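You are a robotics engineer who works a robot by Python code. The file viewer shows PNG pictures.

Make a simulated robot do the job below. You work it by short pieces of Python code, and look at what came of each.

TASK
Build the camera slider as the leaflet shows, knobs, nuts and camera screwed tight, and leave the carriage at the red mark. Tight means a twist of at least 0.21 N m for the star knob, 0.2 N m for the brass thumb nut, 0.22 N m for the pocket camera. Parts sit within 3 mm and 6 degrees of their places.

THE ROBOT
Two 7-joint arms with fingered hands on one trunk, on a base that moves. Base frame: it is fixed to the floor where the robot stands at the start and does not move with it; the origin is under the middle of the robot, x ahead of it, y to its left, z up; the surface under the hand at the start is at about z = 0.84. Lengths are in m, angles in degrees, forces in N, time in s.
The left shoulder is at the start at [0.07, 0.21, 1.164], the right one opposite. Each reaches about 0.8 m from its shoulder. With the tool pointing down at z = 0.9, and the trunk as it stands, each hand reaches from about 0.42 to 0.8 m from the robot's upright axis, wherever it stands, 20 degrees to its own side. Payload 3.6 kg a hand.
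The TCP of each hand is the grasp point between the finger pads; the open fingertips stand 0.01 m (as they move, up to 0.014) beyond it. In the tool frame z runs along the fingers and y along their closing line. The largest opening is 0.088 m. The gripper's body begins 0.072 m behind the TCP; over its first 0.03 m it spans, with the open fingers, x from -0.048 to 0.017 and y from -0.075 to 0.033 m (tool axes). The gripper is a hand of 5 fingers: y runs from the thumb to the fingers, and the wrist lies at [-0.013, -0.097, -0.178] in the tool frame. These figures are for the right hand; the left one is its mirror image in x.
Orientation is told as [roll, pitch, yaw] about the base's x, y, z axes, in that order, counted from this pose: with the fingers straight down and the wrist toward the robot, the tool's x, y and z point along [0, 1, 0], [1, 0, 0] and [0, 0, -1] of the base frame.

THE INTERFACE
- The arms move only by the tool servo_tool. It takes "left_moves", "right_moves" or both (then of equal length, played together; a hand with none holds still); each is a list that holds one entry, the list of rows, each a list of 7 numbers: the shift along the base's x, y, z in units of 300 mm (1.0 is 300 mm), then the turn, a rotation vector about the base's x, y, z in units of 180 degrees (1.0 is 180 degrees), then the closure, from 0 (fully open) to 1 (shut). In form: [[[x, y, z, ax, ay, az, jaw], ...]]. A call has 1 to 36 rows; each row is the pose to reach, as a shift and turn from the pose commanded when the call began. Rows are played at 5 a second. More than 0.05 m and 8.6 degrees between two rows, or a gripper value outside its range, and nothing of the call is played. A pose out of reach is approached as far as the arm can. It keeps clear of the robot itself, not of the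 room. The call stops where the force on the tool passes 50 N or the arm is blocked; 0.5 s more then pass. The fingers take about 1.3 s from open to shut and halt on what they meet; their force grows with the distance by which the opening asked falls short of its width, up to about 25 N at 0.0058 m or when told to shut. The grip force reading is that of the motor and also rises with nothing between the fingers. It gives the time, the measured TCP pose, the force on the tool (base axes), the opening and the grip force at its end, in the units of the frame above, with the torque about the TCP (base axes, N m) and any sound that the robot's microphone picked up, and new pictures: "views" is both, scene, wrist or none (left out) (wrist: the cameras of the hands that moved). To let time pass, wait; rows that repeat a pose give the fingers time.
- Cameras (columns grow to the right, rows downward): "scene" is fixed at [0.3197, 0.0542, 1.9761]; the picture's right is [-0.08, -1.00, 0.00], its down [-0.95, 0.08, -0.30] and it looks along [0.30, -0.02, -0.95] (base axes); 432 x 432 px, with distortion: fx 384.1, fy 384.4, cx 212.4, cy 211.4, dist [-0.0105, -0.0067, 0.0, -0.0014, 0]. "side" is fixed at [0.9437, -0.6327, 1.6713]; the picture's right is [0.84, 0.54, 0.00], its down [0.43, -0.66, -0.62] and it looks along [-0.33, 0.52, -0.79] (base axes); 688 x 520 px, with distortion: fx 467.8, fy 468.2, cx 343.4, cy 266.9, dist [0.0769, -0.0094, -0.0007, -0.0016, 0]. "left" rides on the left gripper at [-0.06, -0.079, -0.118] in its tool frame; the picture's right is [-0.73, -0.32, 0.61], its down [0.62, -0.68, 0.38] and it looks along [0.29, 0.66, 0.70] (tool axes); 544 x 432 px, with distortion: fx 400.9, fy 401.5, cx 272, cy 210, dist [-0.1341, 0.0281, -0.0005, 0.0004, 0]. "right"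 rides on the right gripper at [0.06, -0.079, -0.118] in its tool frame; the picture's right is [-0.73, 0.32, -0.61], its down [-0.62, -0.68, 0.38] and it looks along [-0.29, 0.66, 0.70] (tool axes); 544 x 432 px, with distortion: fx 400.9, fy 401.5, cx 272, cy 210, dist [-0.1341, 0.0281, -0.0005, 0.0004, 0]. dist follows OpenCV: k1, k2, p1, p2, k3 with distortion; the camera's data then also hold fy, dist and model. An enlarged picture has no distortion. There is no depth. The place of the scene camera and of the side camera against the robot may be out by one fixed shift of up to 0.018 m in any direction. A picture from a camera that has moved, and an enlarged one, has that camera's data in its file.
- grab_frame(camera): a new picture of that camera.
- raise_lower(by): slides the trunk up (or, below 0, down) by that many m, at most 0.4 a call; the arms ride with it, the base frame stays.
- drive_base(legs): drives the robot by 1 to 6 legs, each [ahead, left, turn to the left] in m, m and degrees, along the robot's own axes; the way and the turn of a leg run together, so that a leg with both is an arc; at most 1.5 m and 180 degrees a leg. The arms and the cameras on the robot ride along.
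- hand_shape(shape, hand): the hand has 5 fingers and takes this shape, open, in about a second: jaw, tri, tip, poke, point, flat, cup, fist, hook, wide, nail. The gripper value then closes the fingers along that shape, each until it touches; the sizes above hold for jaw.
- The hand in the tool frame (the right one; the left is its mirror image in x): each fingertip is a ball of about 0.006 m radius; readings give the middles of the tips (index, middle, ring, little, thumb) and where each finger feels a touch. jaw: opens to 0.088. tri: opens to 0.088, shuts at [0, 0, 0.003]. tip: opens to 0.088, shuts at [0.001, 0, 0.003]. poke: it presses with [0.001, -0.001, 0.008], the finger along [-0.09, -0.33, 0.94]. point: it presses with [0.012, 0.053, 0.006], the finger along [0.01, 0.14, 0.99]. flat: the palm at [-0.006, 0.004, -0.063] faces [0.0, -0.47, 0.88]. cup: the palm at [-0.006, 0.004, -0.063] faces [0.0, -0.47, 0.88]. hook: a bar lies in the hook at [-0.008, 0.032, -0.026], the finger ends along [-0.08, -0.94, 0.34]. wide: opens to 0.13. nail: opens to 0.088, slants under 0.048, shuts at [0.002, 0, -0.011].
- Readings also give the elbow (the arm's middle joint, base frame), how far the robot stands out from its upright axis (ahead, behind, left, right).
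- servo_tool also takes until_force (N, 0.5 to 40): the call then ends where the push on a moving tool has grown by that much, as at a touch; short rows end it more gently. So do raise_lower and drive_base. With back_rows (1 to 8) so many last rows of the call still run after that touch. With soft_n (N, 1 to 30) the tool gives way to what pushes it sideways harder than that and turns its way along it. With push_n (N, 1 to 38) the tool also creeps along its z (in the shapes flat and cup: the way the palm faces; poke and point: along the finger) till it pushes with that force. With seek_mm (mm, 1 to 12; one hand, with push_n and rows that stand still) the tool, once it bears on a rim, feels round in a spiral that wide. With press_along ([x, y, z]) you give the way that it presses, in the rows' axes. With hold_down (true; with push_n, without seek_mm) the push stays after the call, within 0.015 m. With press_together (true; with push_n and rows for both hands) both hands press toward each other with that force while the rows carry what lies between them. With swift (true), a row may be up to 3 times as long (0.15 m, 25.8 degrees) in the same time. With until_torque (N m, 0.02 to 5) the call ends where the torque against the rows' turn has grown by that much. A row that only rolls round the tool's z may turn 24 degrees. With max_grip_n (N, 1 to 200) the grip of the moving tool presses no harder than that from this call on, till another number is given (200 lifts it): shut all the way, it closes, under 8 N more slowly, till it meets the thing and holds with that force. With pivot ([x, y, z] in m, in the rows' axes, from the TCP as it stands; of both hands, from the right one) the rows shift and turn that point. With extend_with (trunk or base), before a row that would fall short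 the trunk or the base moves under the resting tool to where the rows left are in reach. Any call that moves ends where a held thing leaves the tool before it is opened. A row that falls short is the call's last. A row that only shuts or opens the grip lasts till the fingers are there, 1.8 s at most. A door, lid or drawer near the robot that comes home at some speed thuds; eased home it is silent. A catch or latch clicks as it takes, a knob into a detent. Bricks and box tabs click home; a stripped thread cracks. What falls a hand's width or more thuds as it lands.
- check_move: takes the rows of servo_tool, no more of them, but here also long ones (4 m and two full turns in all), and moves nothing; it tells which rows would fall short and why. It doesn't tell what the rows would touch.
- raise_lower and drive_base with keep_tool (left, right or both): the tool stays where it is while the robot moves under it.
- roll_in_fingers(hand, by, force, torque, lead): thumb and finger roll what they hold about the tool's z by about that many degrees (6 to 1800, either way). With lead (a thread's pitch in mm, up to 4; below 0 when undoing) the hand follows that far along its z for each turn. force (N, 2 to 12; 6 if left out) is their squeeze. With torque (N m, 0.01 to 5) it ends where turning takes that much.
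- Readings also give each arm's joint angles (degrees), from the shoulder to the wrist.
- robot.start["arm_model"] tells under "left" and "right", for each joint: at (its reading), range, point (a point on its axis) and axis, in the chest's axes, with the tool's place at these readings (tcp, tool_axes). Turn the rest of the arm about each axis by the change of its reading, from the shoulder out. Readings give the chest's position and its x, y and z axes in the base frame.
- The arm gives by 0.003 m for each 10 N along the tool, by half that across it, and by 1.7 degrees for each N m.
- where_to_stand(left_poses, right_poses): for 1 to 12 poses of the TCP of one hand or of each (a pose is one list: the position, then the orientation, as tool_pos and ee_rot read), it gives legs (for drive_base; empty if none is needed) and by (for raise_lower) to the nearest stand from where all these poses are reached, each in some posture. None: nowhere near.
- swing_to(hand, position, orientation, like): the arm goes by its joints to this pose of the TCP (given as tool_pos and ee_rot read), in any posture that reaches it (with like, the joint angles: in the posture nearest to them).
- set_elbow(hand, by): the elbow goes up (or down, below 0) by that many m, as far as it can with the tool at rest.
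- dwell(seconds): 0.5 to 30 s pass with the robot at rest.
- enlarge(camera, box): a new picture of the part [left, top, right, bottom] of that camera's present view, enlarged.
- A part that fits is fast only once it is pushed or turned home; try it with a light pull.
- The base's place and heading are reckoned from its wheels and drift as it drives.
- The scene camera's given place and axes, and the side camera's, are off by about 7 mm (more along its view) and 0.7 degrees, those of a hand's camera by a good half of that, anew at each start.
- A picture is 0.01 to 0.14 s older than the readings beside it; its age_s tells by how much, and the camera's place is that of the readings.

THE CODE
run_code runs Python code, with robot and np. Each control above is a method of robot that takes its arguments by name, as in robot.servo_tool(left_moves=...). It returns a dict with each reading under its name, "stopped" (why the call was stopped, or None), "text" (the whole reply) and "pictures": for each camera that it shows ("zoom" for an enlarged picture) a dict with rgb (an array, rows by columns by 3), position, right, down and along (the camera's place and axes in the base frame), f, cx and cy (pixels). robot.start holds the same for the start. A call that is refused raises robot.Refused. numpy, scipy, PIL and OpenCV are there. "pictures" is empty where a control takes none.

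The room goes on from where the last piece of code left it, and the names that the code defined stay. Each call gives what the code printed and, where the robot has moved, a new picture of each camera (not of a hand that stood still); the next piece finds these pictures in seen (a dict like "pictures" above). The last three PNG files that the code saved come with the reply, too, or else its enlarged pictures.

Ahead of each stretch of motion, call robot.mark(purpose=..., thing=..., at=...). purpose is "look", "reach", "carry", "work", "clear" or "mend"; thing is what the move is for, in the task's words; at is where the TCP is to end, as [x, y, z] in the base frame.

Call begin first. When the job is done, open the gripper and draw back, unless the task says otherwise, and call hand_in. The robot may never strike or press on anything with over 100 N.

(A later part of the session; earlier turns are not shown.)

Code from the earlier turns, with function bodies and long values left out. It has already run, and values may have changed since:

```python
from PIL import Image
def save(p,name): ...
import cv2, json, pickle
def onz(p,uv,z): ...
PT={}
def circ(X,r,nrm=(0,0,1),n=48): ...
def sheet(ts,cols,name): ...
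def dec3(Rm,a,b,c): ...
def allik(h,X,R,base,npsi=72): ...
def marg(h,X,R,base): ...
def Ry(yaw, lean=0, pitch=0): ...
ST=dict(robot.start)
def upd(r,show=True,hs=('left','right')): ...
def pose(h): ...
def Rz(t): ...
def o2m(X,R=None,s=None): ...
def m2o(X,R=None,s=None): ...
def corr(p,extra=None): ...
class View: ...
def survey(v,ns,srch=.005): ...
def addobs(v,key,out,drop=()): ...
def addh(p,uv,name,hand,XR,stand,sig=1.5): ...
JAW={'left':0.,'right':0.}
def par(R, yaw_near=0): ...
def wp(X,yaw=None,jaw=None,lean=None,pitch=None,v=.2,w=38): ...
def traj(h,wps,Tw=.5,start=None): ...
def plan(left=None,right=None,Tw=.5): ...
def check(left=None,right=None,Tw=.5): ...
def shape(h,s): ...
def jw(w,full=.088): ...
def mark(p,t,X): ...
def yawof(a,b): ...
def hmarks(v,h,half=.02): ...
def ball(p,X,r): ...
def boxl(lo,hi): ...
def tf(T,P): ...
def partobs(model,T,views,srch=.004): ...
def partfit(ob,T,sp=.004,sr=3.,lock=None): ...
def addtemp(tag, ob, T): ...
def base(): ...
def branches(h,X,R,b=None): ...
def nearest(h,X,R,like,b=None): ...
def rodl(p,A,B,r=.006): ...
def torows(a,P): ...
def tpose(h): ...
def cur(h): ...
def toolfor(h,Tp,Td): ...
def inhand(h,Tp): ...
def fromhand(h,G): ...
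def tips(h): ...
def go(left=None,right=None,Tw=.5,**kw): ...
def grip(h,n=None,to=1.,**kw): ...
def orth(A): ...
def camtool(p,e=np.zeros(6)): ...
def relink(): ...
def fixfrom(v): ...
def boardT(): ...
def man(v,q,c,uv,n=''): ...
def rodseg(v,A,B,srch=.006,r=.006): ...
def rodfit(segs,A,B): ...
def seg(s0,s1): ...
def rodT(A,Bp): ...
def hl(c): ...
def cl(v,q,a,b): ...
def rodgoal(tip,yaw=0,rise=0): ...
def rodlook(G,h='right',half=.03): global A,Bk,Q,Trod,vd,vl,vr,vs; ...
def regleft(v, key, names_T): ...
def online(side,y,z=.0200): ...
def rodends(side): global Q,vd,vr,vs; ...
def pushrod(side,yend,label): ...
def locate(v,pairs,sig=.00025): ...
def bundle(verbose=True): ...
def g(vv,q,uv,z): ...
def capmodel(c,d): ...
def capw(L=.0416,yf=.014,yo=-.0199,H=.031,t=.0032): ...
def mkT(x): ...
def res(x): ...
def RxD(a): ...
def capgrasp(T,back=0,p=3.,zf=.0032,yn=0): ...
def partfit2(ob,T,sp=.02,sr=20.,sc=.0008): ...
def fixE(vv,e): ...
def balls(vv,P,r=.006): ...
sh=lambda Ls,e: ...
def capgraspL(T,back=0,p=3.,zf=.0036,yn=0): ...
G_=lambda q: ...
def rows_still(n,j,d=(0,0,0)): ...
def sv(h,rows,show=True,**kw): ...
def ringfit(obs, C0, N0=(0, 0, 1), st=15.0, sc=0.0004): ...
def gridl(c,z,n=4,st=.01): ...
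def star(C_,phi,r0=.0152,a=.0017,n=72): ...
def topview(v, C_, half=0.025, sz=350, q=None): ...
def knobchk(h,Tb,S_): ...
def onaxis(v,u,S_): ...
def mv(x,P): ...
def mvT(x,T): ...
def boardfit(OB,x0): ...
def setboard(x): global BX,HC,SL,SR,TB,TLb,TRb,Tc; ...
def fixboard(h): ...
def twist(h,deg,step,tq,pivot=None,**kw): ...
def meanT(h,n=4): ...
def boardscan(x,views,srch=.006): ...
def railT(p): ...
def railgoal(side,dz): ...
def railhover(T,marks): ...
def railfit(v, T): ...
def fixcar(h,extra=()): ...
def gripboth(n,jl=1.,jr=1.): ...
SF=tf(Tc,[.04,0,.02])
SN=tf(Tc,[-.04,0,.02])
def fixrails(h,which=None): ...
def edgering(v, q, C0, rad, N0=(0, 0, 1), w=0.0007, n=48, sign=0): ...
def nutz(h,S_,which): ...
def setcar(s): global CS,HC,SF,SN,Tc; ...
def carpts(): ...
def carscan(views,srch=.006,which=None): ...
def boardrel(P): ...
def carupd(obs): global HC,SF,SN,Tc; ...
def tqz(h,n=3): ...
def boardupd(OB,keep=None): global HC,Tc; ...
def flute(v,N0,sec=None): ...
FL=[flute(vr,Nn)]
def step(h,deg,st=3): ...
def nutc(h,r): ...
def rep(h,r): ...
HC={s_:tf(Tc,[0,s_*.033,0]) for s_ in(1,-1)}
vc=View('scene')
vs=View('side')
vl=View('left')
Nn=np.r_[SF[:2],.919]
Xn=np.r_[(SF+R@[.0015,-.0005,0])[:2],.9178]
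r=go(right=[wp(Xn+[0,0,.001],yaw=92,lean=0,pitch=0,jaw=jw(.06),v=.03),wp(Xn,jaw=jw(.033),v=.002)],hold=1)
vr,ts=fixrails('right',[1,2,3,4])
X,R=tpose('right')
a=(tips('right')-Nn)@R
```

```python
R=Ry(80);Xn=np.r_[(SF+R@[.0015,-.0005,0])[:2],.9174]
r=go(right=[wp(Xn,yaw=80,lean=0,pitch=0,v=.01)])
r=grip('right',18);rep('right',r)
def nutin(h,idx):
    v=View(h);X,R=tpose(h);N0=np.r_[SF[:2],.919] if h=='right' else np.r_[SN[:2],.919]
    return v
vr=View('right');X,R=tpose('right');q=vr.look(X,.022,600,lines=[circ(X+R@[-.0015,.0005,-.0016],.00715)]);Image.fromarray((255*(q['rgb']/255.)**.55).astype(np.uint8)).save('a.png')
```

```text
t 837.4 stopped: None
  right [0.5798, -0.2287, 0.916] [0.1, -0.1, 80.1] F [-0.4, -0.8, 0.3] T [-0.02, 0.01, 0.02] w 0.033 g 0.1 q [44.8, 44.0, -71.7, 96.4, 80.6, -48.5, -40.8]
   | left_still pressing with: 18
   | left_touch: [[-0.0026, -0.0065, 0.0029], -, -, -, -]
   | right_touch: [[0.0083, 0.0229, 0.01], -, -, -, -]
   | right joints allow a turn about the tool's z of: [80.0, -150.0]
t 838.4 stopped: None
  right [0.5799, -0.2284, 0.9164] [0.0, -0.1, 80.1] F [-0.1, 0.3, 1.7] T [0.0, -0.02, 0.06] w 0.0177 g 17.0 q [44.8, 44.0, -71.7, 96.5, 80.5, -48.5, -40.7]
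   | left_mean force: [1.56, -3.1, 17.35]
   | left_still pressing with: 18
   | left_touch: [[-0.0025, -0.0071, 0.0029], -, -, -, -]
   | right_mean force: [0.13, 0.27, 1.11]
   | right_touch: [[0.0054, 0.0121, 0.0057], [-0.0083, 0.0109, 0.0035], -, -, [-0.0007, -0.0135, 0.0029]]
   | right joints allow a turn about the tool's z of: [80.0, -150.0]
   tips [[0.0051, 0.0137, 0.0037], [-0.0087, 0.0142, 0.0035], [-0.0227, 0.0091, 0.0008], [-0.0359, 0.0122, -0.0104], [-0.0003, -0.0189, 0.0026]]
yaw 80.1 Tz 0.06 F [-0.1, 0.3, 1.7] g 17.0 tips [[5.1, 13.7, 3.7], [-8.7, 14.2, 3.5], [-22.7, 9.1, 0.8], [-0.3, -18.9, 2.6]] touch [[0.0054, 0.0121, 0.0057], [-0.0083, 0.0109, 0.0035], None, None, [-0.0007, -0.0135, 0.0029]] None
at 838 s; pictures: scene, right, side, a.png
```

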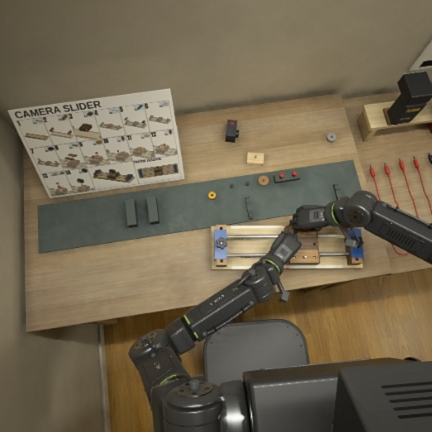

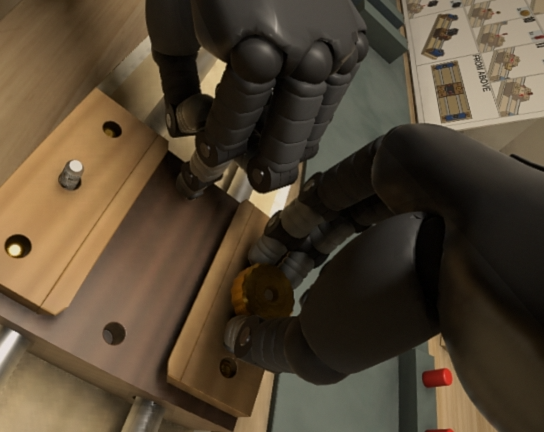

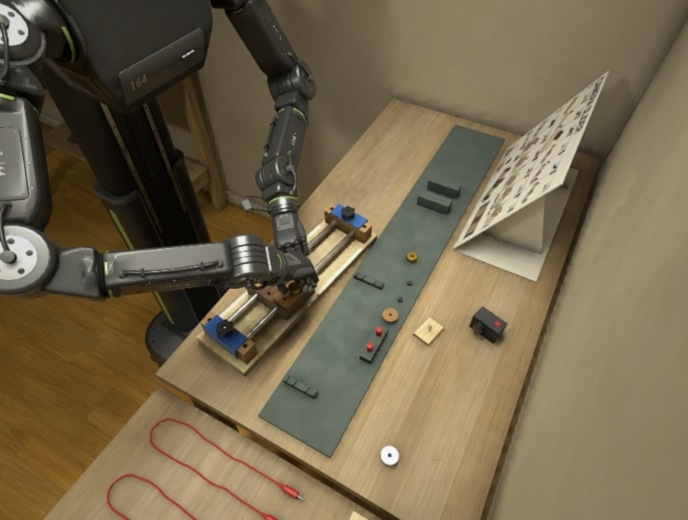

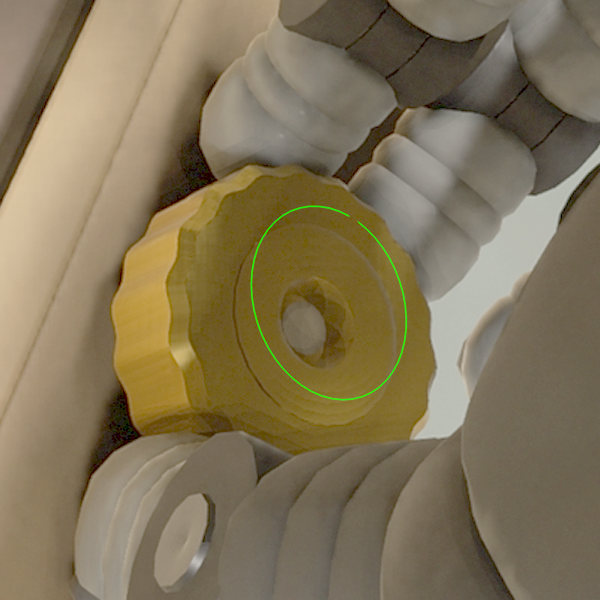

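```python
def stepp(h,deg,pv,st=3,d=(0,0,0),**kw):
    n=max(1,int(round(deg/st)));X,R=tpose(h);p=R@np.array(pv)
    r=robot.servo_tool(**{h+'_moves':[[[d[0]/.3*(i+1)/n,d[1]/.3*(i+1)/n,d[2]/.3*(i+1)/n,0,0,-(i+1)*deg/n/180,1.] for i in range(n)]]},views='none',pivot=[float(a) for a in p],**kw);upd(r,False);rep(h,r)
    F=np.array(r[h+'_ft_force']);print('   F tool',(F@R).round(1),'Tz about nut',round(r[h+'_ft_torque'][2]-np.cross(p,F)[2],3));return r
PV=[-.0018,-.0012,0]
r=stepp('right',9,PV)
r=stepp('right',5,PV)
```

```text
yaw 71.3 Tz 0.07 F [-1.9, -1.7, 1.8] g 18.7 tips [[6.6, 12.7, 2.8], [-9.4, 13.8, 2.8], [-22.9, 7.9, 1.2], [-0.8, -14.8, 1.7]] touch [[0.0049, 0.0106, 0.0036], [-0.0073, 0.0122, 0.0029], None, None, [-0.0014, -0.011, 0.0018]] None
   F tool [ 1.6 -2.  -1.8] Tz about nut 0.075
yaw 66.5 Tz 0.08 F [-3.6, -0.2, 0.3] g 17.8 tips [[6.6, 12.7, 2.8], [-9.4, 13.8, 2.8], [-22.9, 7.9, 1.2], [-3.0, -15.3, 1.4]] touch [[0.005, 0.0105, 0.0032], [-0.0061, 0.0117, 0.0031], None, None, [-0.0017, -0.0107, 0.0021]] None
   F tool [ 3.3 -1.3 -0.3] Tz about nut 0.086
at 840 s; pictures: scene, right, side
```

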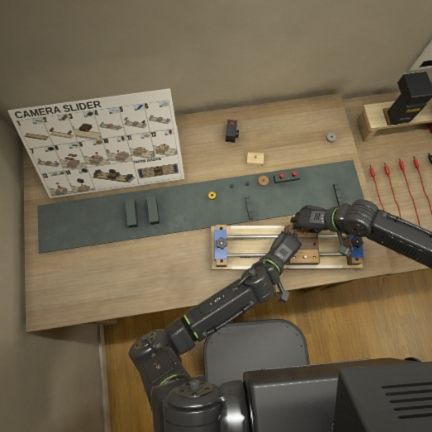

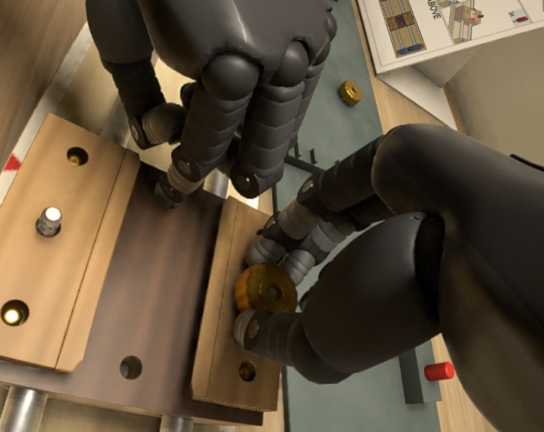

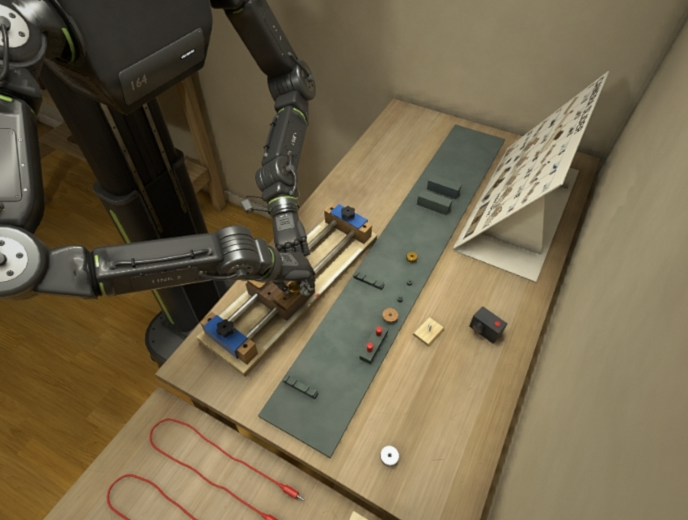

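```python
def stepq(h,deg,pv,nut,d=(0,0,0),st=3,**kw):
    n=max(1,int(round(deg/st)));X,R=tpose(h);p=R@np.array(pv);d=R@np.array(d)
    rows=[[d[0]/.3*(i+1)/n,d[1]/.3*(i+1)/n,d[2]/.3*(i+1)/n,0,0,-(i+1)*deg/n/180,1.] for i in range(n)]
    r=robot.servo_tool(**{h+'_moves':[rows]},views='none',pivot=[float(a) for a in p],**kw);upd(r,False);rep(h,r)
    X,R=tpose(h);F=np.array(r[h+'_ft_force']);print('   F tool',(F@R).round(1),'Tz about nut',round(r[h+'_ft_torque'][2]-np.cross(R@np.array(nut),F)[2],3),'other F',r[('left' if h=='right' else 'right')+'_ft_force'] if ('left' if h=='right' else 'right')+'_ft_force' in r else None);return r
r=stepq('right',4,[-.002,-.012,0],PV)
r=stepq('right',4,[-.002,-.012,0],PV)
vr=View('right');X,R=tpose('right');q=vr.look(X,.022,600,lines=[circ(X+R@[-.0015,.0005,-.0016],.00715)]);Image.fromarray((255*(q['rgb']/255.)**.55).astype(np.uint8)).save('a.png')
```

```text
yaw 62.4 Tz 0.17 F [-4.6, 0.0, 0.2] g 18.2 tips [[6.4, 12.5, 4.7], [-9.4, 13.8, 2.8], [-22.9, 7.9, 1.2], [0.1, -14.7, 2.2]] touch [[0.0043, 0.0102, 0.004], [-0.0081, 0.0106, 0.0031], None, None, [-0.0011, -0.0107, 0.0022]] None
   F tool [ 4.1 -2.1 -0.2] Tz about nut 0.179 other F [1.9, -2.4, 17.0]
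yaw 58.6 Tz 0.19 F [-5.7, 0.9, 1.1] g 18.3 tips [[6.4, 12.5, 4.7], [-9.4, 13.8, 2.8], [-22.9, 7.9, 1.2], [0.1, -14.7, 2.2]] touch [[0.0047, 0.011, 0.0037], [-0.0086, 0.0117, 0.0031], None, None, [-0.0006, -0.0108, 0.0019]] None
   F tool [ 5.3 -2.2 -1.1] Tz about nut 0.2 other F [2.1, -2.2, 16.1]
at 842 s; pictures: scene, right, side, a.png
```

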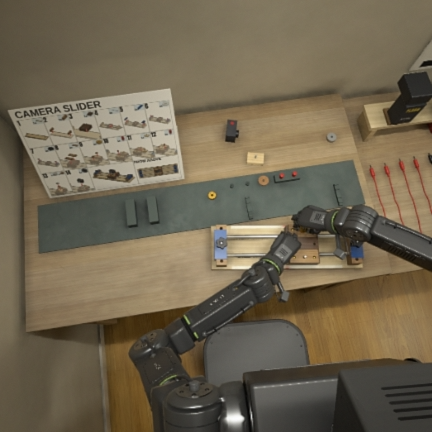

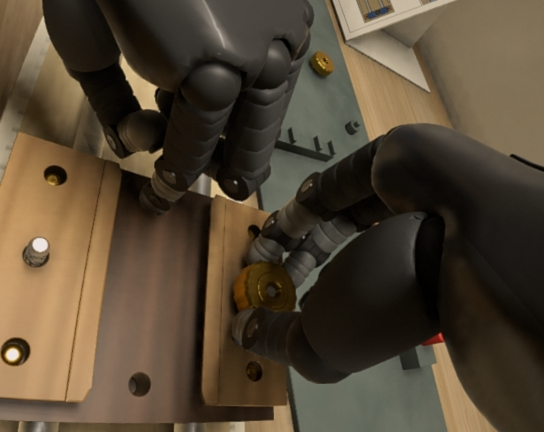

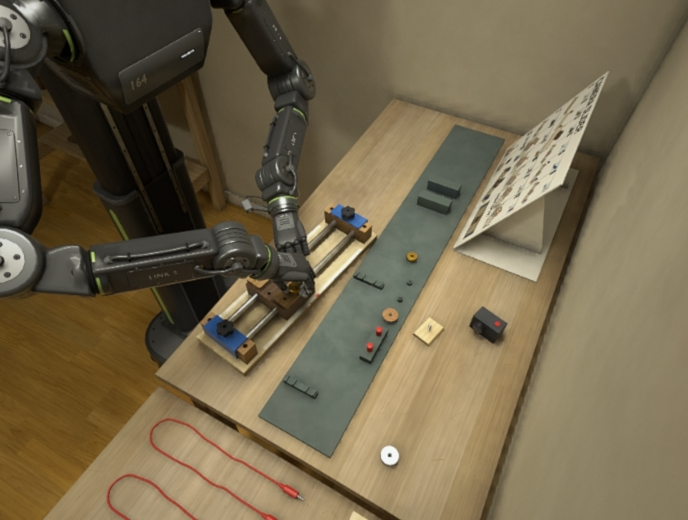

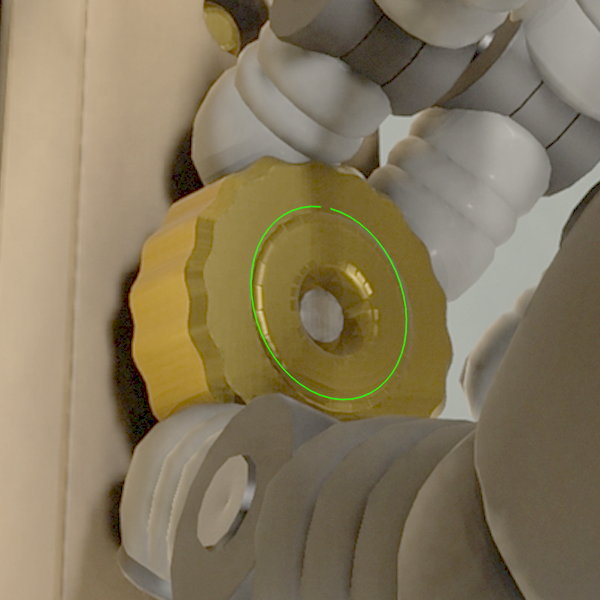

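```python
def flute2(h,S_):
    v=View(h);X,R=tpose(h);N0=np.r_[S_[:2],.919];uvv,rr,s_,q,uv=v.fit(N0,.00715,.003);N1=onz(v.c(),uvv,.919);print('nut seen',((N1-N0)*1e3).round(1),'in tool',((N1-X)@R*1e3).round(1),round(s_,1));return flute(v,N1)
F0=flute2('right',SF)
r=stepq('right',4,[-.002,-.007,0],PV)
r=stepq('right',4,[-.002,-.007,0],PV);tqz('right',2)
F1=flute2('right',SF);Image.fromarray(np.vstack([FL[2],F0,F1])).save('a.png')
```

```text
nut seen [ 3.6 -1.8  0. ] in tool [-5.3  1.2 -2.5] 1.3
yaw 54.4 Tz 0.06 F [-5.2, 11.5, -0.3] g 18.1 tips [[3.6, 8.9, 2.1], [-8.8, 12.1, 2.2], [-22.6, 7.3, 1.2], [10.9, 1.1, -3.3]] touch [[0.0018, 0.0056, 0.0019], [-0.008, 0.0091, 0.0021], None, None, [0.0074, -0.0031, 0.0017]] None
   F tool [10.9  6.3  0.4] Tz about nut 0.062 other F [1.4, -5.2, 17.5]
yaw 50.4 Tz 0.05 F [-5.8, 11.6, -0.1] g 18.1 tips [[5.8, 7.0, 3.2], [-9.8, 11.6, 3.4], [-22.8, 3.2, 0.0], [10.7, 0.3, -2.7]] touch [[0.0042, 0.0048, 0.0039], [-0.0096, 0.009, 0.0037], None, None, [0.0071, -0.0024, 0.0022]] None
   F tool [11.9  5.2  0.1] Tz about nut 0.055 other F [0.8, -5.0, 18.2]
Tz [0.06, 0.04] 0.05 F [-5.29, 10.46, 0.03]
Traceback (most recent call last):
  File "code259", line 6, in <module>
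    F1=flute2('right',SF);Image.fromarray(np.vstack([FL[2],F0,F1])).save('a.png')
  File "code259", line 2, in flute2
    v=View(h);X,R=tpose(h);N0=np.r_[S_[:2],.919];uvv,rr,s_,q,uv=v.fit(N0,.00715,.003);N1=onz(v.c(),uvv,.919);print('nut seen',((N1-N0)*1e3).round(1),'in tool',((N1-X)@R*1e3).round(1),round(s_,1));return flute(v,N1)
  File "code19", line 20, in __init__
    s.virt={a:s.full[a] for a in('position','right','down','along','cam','stand')};s.virt.update(f=F0[cam]*6,cx=0.,cy=0.)
                                                                                                   ~~^^^^^
IndexError: only integers, slices (`:`), ellipsis (`...`), numpy.newaxis (`None`) and integer or boolean arrays are valid indices
at 845 s; pictures: scene, right, side, 1757_zoom.png, 1758_zoom.png
```

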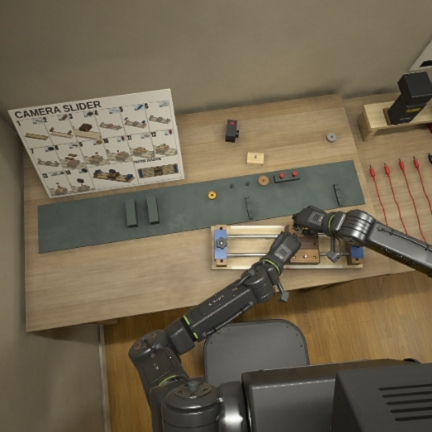

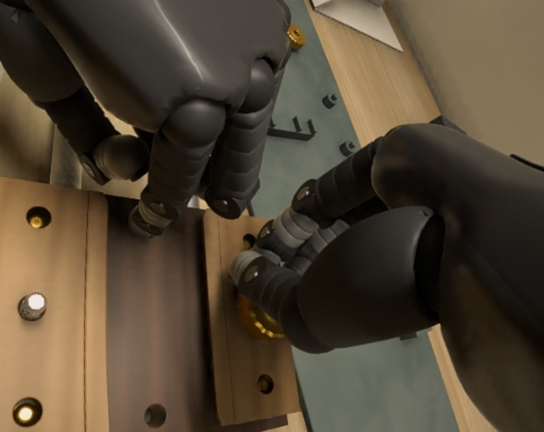

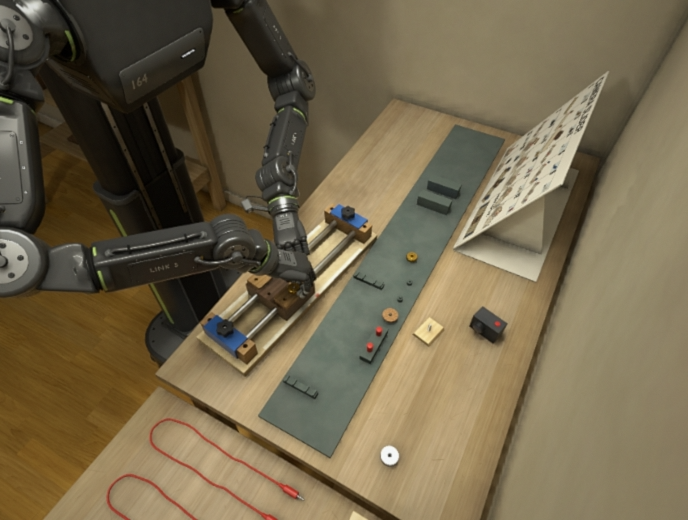

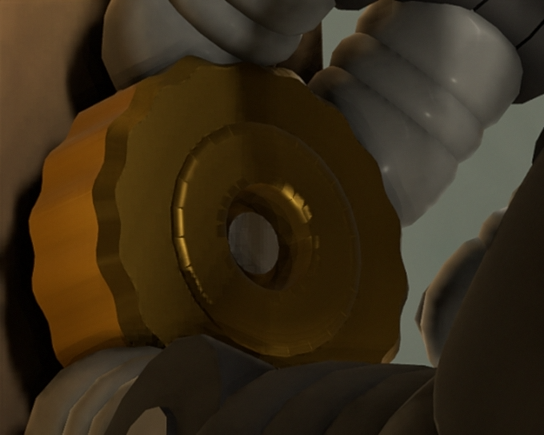

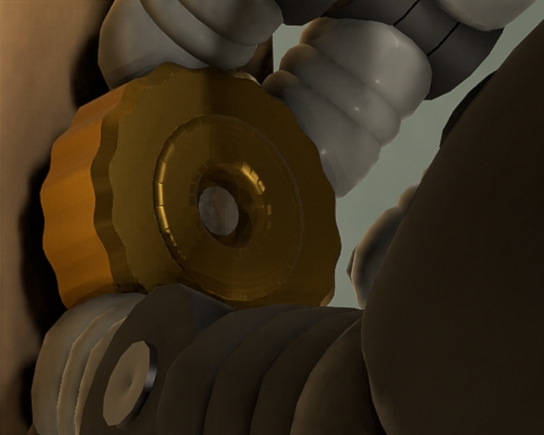

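```python
FA=F0;F0={v.cam:v.virt['f']/6 for v in(vc,vs,vl,vr)};print(F0)
mark('mend','brass thumb nut',cur('right')[:3]+[0,0,.016])
r=sv('right',[[[0,0,.003/.3,0,0,0,.95],[0,0,.009/.3,0,0,0,.9],[0,0,.015/.3,0,0,0,.8],[0,0,.016/.3,0,0,0,.6]]])
vc=View('scene');vs=View('side');o=carscan([vc,vs],.005);Image.open('c.png').save('b.png');OB=boardscan(BX,(vs,vc),.006)
```

```text
{'scene': 384.1000000000001, 'side': 467.8, 'left': 400.8999999999999, 'right': 400.8999999999999}
t 846.1 stopped: None
  right [0.5818, -0.2296, 0.9336] [0.1, 0.3, 50.3] F [0.2, 0.2, -0.1] T [0.02, -0.03, -0.02] w 0.0349 g 0.1 q [38.6, 46.6, -67.1, 108.8, 48.1, -48.2, 8.3]
   | left_still pressing with: 18
   | left_touch: [[-0.0016, -0.0063, 0.0017], -, -, -, -]
   | right joints allow a turn about the tool's z of: [50.0, -180.0]
at 846 s; pictures: scene, right, side, b.png, c.png
```

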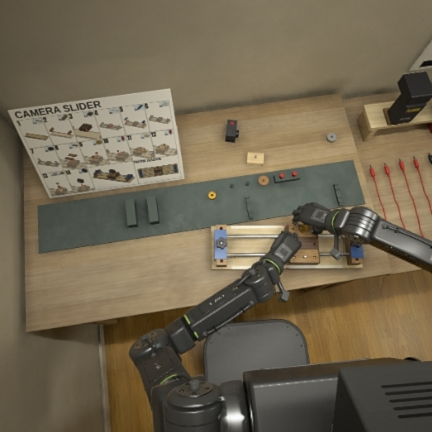

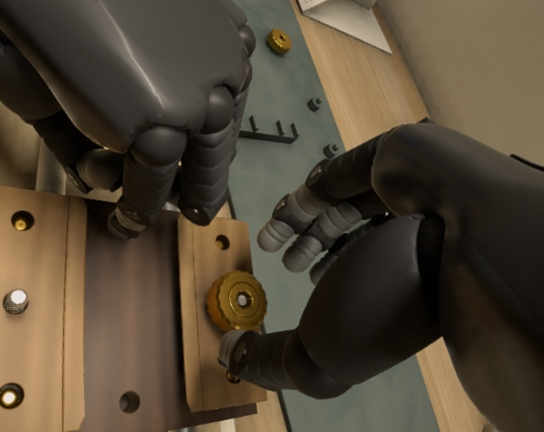

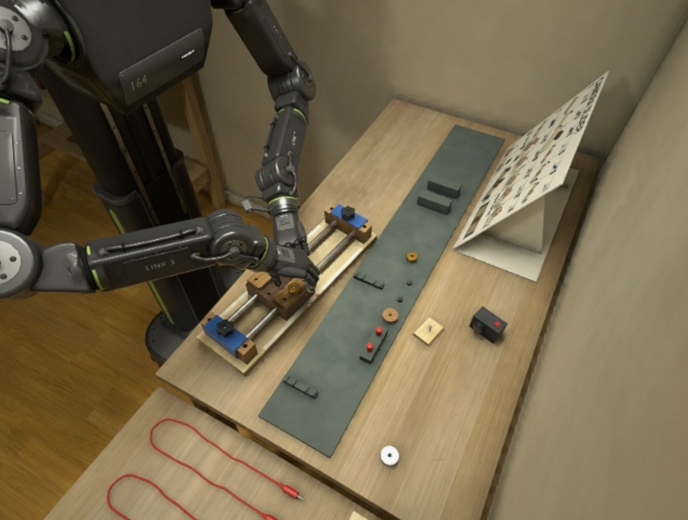

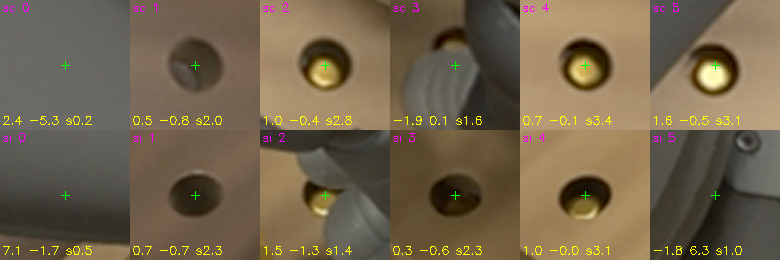

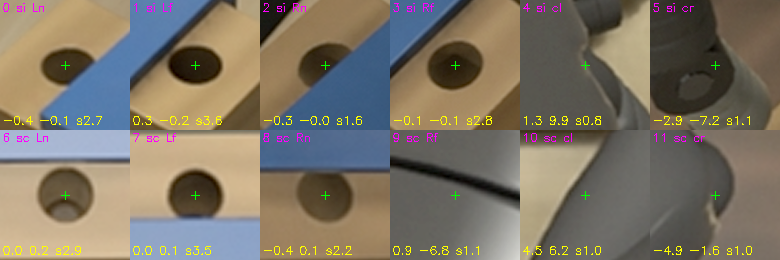

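```python
carupd([(vc,1),(vc,2),(vs,1),(vs,3)])
vr,ts=fixrails('right',[1,2,4,5]);Nn=np.r_[SF[:2],.919]
uvv,rr,s_,q,uv=vr.fit(Nn,.00715,.002);N1=onz(vr.c(),uvv,.919);print((N1-Nn)*1e3,s_)
FB=flute(vr,N1);Image.fromarray(np.vstack([FL[1],FL[2],FL[3],FA,FB])).save('a.png')
def phase(F,lo=0,hi=360):
    g=F.astype(float).mean(2);g=g-cv2.blur(g,(80,1));th=np.arange(1440)/4.;m=(th>=lo)&(th<hi)
    z=(g[:,m]*np.exp(-1j*np.radians(18*th[m]))).sum(1);k=np.abs(z).argmax();return round(float(np.degrees(-np.angle(z[k]))/18),1),k
save(vr.look(Nn,.016,600),'b.png')
```

```text
carriage [ 0.5414 -0.2263  0.897 ] yaw -5.58 rel to board [ -0.3 -42.1] res [0.7, -0.4, 0.3, -1.1, 0.6, -0.4, 1.1, -1.0]
res mm [[0.16, -0.41], [-0.0, 0.07], [-0.04, 0.27], [-0.03, -0.01]]
right true-read [-0.2 -0.2 -0.9] true [ 0.5816 -0.2298  0.9327]
[-0.7052 -0.1856  0.    ] 1.4010245
at 846 s; pictures: a.png, b.png
```

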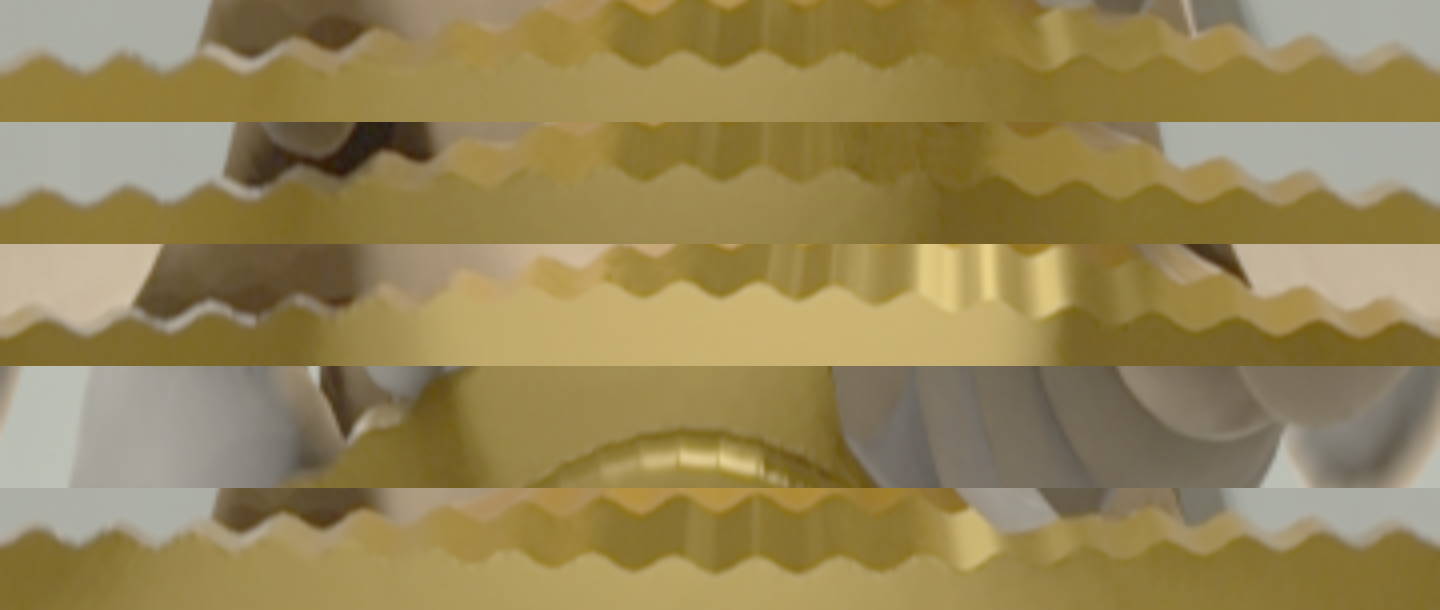

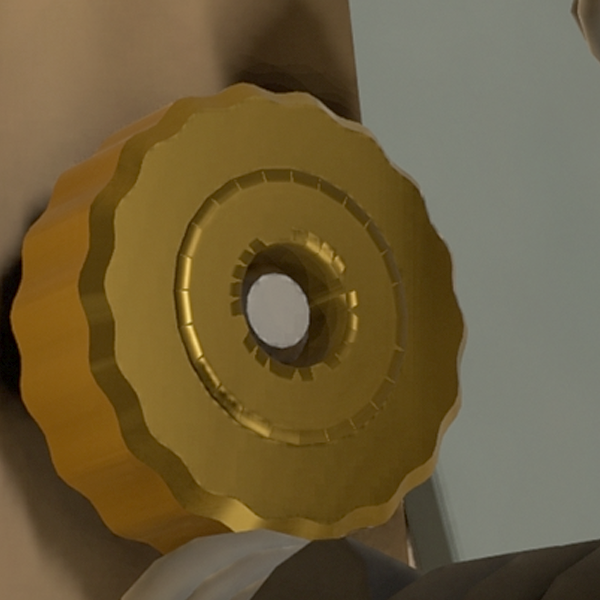

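```python
R=Ry(80);Xn=np.r_[(N1*.5+Nn*.5+R@[.001,.0003,0])[:2],.9176]
mark('work','brass thumb nut',Xn)
r=go(right=[wp(Xn+[0,0,.014],yaw=80,lean=0,pitch=0,jaw=jw(.034),v=.02),wp(Xn,jaw=jw(.032),v=.04)],hold=1)
vr,ts=fixrails('right',[1,4]);X,R=tpose('right');print('nut in tool',(N1*.5+Nn*.5-X)@R*1e3)
def ringshot(h,P_=(-.001,0,-.0016),name='a.png'):
    v=View(h);X,R=tpose(h);q=v.look(X,.022,600,lines=[circ(X+R@np.array(P_),.00715)]);im=(255*(q['rgb']/255.)**.55).astype(np.uint8);Image.fromarray(im).save(name);return im
ringshot('right');print(r['right_fingertips'])
```

```text
t 848.3 stopped: None
  right [0.5799, -0.2319, 0.9178] [-0.1, -0.4, 79.7] F [-0.1, -1.5, -0.1] T [0.0, 0.03, 0.03] w 0.0332 g 0.1 q [46.3, 44.8, -73.7, 96.7, 81.6, -46.9, -40.6]
   | left_still pressing with: 18
   | left_touch: [[-0.0029, -0.0055, 0.0031], -, -, -, -]
   | right joints allow a turn about the tool's z of: [80.0, -150.0]
res mm [[0.18, -0.07], [-0.27, 0.07]]
right true-read [0.3 1.8 0.2] true [ 0.5802 -0.2301  0.918 ]
nut in tool [-0.6657 -0.1444 -1.0061]
[[0.0058, 0.0217, 0.0035], [-0.0098, 0.0225, 0.0029], [-0.023, 0.0231, 0.0004], [-0.0359, 0.0243, -0.0091], [0.0, -0.0235, 0.0033]]
at 848 s; pictures: scene, right, side, a.png
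```

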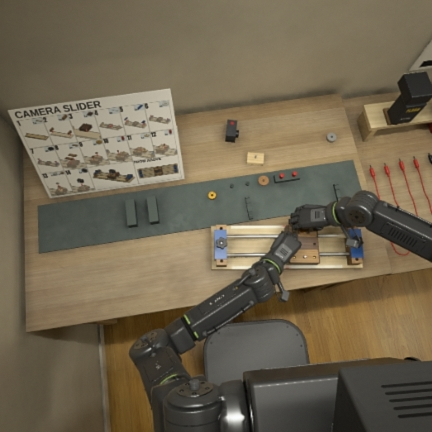

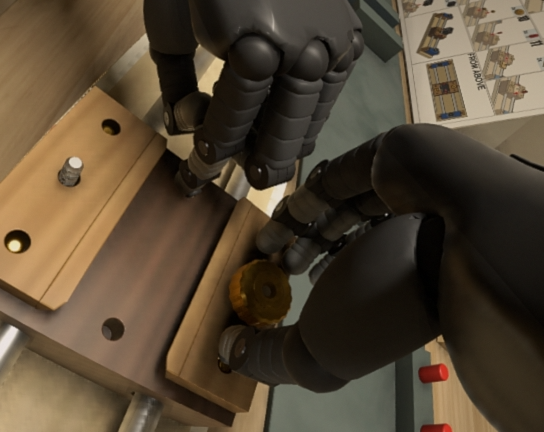

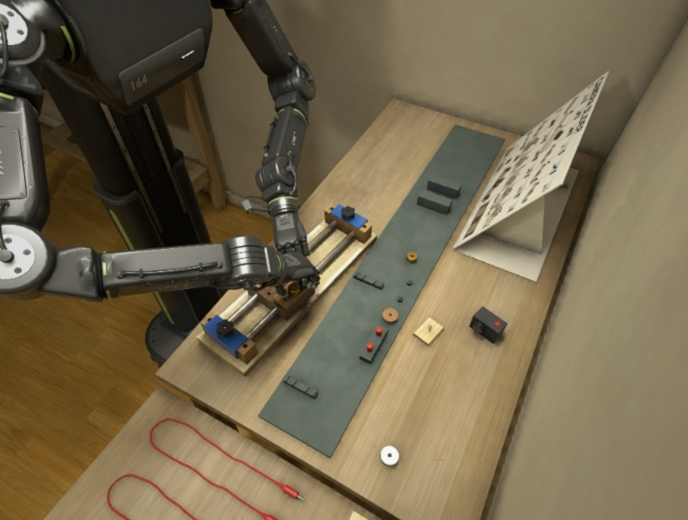

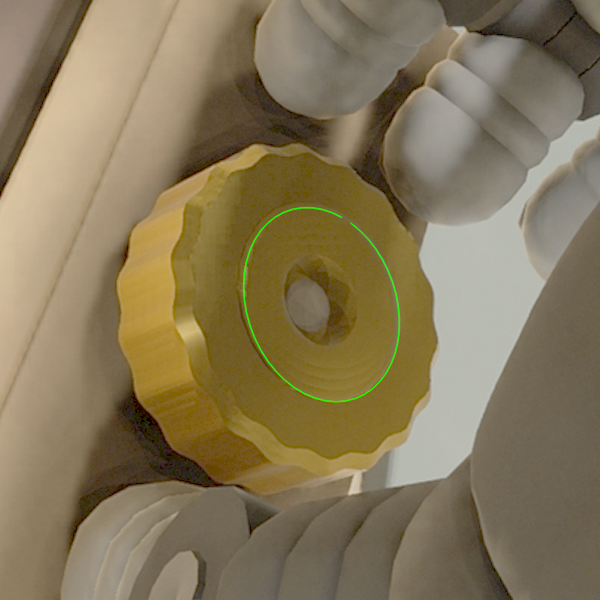

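```python
dd=[0,0,-.0007/.3,0,0,0]
r=robot.servo_tool(right_moves=[[dd+[JAW['right']],dd+[1.]]],views='none',max_grip_n=25);JAW['right']=1.;upd(r,False);rep('right',r)
PV=[-.0012,-.0005,0]
def thumbok(h,r):
    t=r[h+'_fingertips'][4];return abs(t[0])<.0045 and t[1]<-.0105 and t[2]>-.0005
r=stepq('right',12,PV,PV)
for i in range(2):
    if not thumbok('right',r) or r['right_ft_torque'][2]>=.24: break
    r=stepq('right',4,[-.002,-.012,0],PV)
ringshot('right')
```

```text
yaw 79.7 Tz 0.0 F [-1.9, -1.7, 0.5] g 25.3 tips [[5.2, 15.0, 3.9], [-8.7, 15.3, 2.7], [-23.0, 10.6, 1.3], [0.6, -14.3, 1.6]] touch [[0.0037, 0.0121, 0.0035], [-0.0081, 0.0119, 0.0033], None, None, [0.0, -0.0106, 0.002]] None
yaw 68.3 Tz 0.05 F [-4.1, 1.2, 0.7] g 25.0 tips [[5.0, 13.8, 2.4], [-9.9, 15.1, 3.3], [-22.5, 9.2, 1.4], [-2.0, -13.4, 2.5]] touch [[0.0037, 0.0112, 0.0031], [-0.0076, 0.0127, 0.0029], None, None, [-0.0028, -0.0099, 0.0015]] None
   F tool [ 4.3 -0.4 -0.7] Tz about nut 0.053 other F [3.1, -2.5, 18.5]
yaw 63.7 Tz 0.13 F [-5.4, -0.3, -0.1] g 25.2 tips [[5.0, 13.8, 2.4], [-9.9, 15.1, 3.3], [-22.5, 9.2, 1.4], [-2.8, -14.0, 2.3]] touch [[0.0031, 0.0111, 0.0028], [-0.0079, 0.0122, 0.0031], None, None, [-0.0026, -0.0112, 0.0014]] None
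   F tool [ 4.7 -2.7  0.1] Tz about nut 0.136 other F [3.4, -2.1, 17.3]
yaw 60.1 Tz 0.2 F [-6.2, 2.7, -0.6] g 24.8 tips [[5.0, 13.8, 2.4], [-9.9, 15.1, 3.3], [-22.5, 9.2, 1.4], [-2.8, -14.0, 2.3]] touch [[0.0031, 0.0125, 0.0035], [-0.008, 0.0127, 0.0032], None, None, [-0.0034, -0.0109, 0.002]] None
   F tool [ 6.7 -0.8  0.6] Tz about nut 0.204 other F [2.7, -1.8, 17.2]
at 853 s; pictures: scene, right, side, a.png
```

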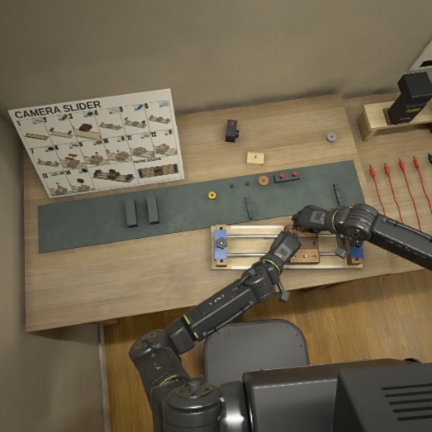

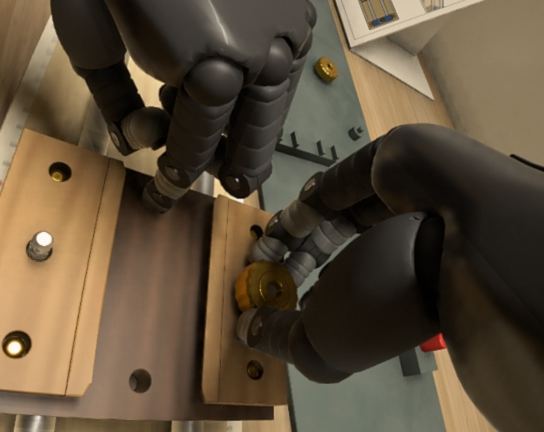

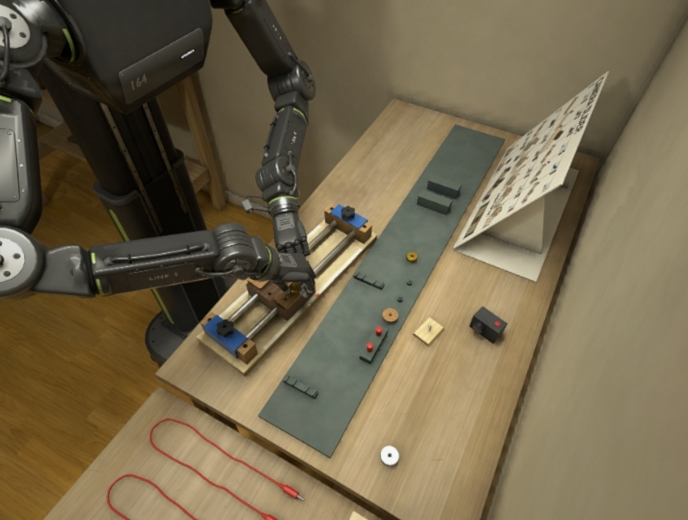

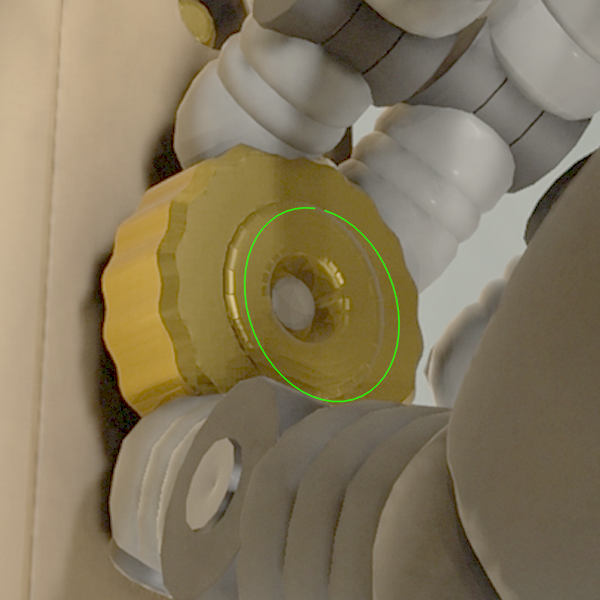

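```python
for i in range(3):
    r=stepq('right',4,[-.002,-.010,0],PV)
    if not thumbok('right',r) or r['right_ft_torque'][2]>=.245: break
tqz('right',2)
ringshot('right')
```

```text
yaw 56.4 Tz 0.28 F [-7.4, 2.4, -0.2] g 24.5 tips [[5.0, 13.8, 2.4], [-8.6, 14.0, 3.2], [-22.5, 9.2, 1.4], [-2.5, -13.4, 2.7]] touch [[0.0043, 0.012, 0.0027], [-0.0077, 0.0115, 0.0023], None, None, [-0.0023, -0.0116, 0.0021]] None
   F tool [ 7.5 -2.1  0.2] Tz about nut 0.286 other F [2.6, -2.8, 17.4]
Tz [0.29, 0.35] 0.32 F [-6.52, 2.25, -0.33]
at 855 s; pictures: scene, right, side, a.png
```

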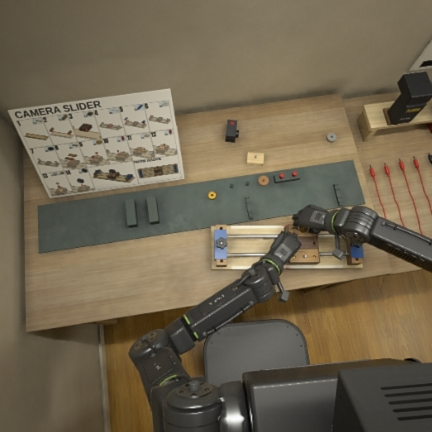

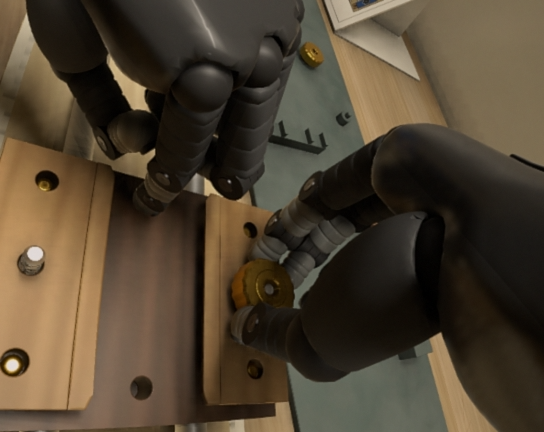

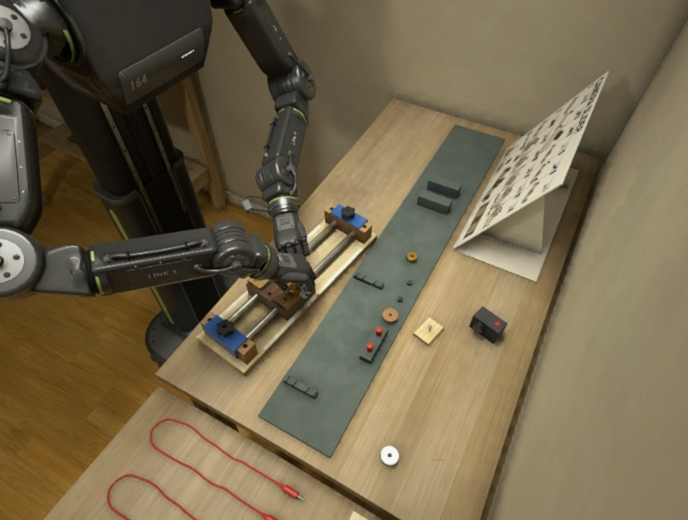

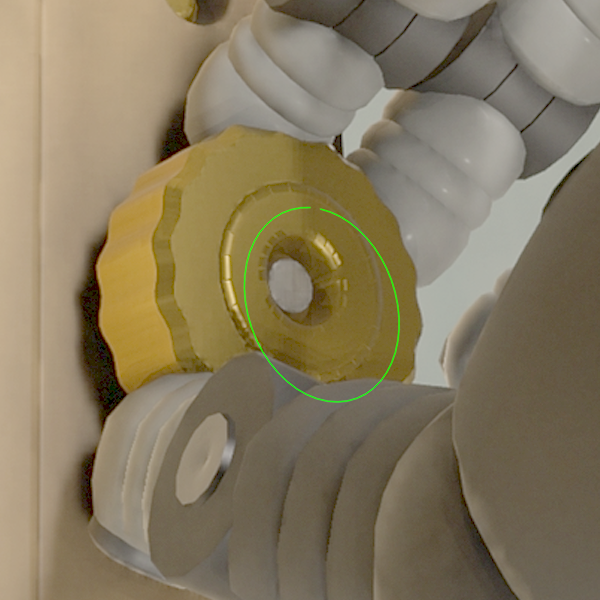

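```python
X=cur('right')[:3];mark('clear','brass thumb nut',X+[0,0,.02])
JAW['right']=jw(.019)
r=sv('right',[[[0,0,0,0,0,0,jw(.026)],[0,0,0,0,0,0,jw(.034)],[0,0,.008/.3,0,0,0,jw(.036)],[0,0,.018/.3,0,0,0,jw(.036)]]])
vc=View('scene');vs=View('side');carupd([(vc,1),(vc,2),(vs,1),(vs,3)])
vr,ts=fixrails('right',[1,2,4,5]);Nn=np.r_[SF[:2],.919]
uvv,rr,s_,q,uv=vr.fit(Nn,.00715,.002);N1=onz(vr.c(),uvv,.919);print((N1-Nn)*1e3,s_)
FC=flute(vr,N1);Image.fromarray(np.vstack([FL[1],FB,FC])).save('a.png')
b=base();NL=PT['nutL'].copy()
print({y:int(marg('left',NL,Ry(y),b)) for y in(-60,-45,-30,-15,0)},{y:int(marg('left',SN+[0,0,.005],Ry(y),b)) for y in(-105,-90,-75,-60,-45)},{y:int(marg('right',SN,Ry(y),b)) for y in(40,55,70,85,100)})
```

```text
t 858.8 stopped: None
  right [0.5841, -0.2315, 0.9358] [0.1, -0.1, 55.7] F [0.7, 0.2, -0.1] T [0.03, 0.0, -0.03] w 0.0347 g 0.1 q [41.3, 47.3, -69.2, 107.2, 54.9, -46.1, 0.0]
   | left_still pressing with: 18
   | left_touch: [[-0.0026, -0.0051, 0.0032], -, -, -, -]
   | right joints allow a turn about the tool's z of: [60.0, -170.0]
carriage [ 0.5415 -0.2267  0.897 ] yaw -5.56 rel to board [ -0.1 -42.5] res [0.2, -0.3, -0.2, -0.8, 0.1, -0.1, 0.5, -0.3]
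res mm [[0.24, -0.15], [-0.04, 0.08], [-0.26, 0.06]]
right true-read [-1.   1.4 -1.3] true [ 0.5831 -0.2301  0.9345]
[-0.5854 -0.6679  0.    ] 1.2187613
{-60: 32, -45: 43, -30: 49, -15: 48, 0: 39} {-105: 37, -90: 40, -75: 40, -60: 35, -45: 27} {40: 20, 55: 23, 70: 28, 85: 32, 100: 38}
at 859 s; pictures: scene, right, side, a.png
```

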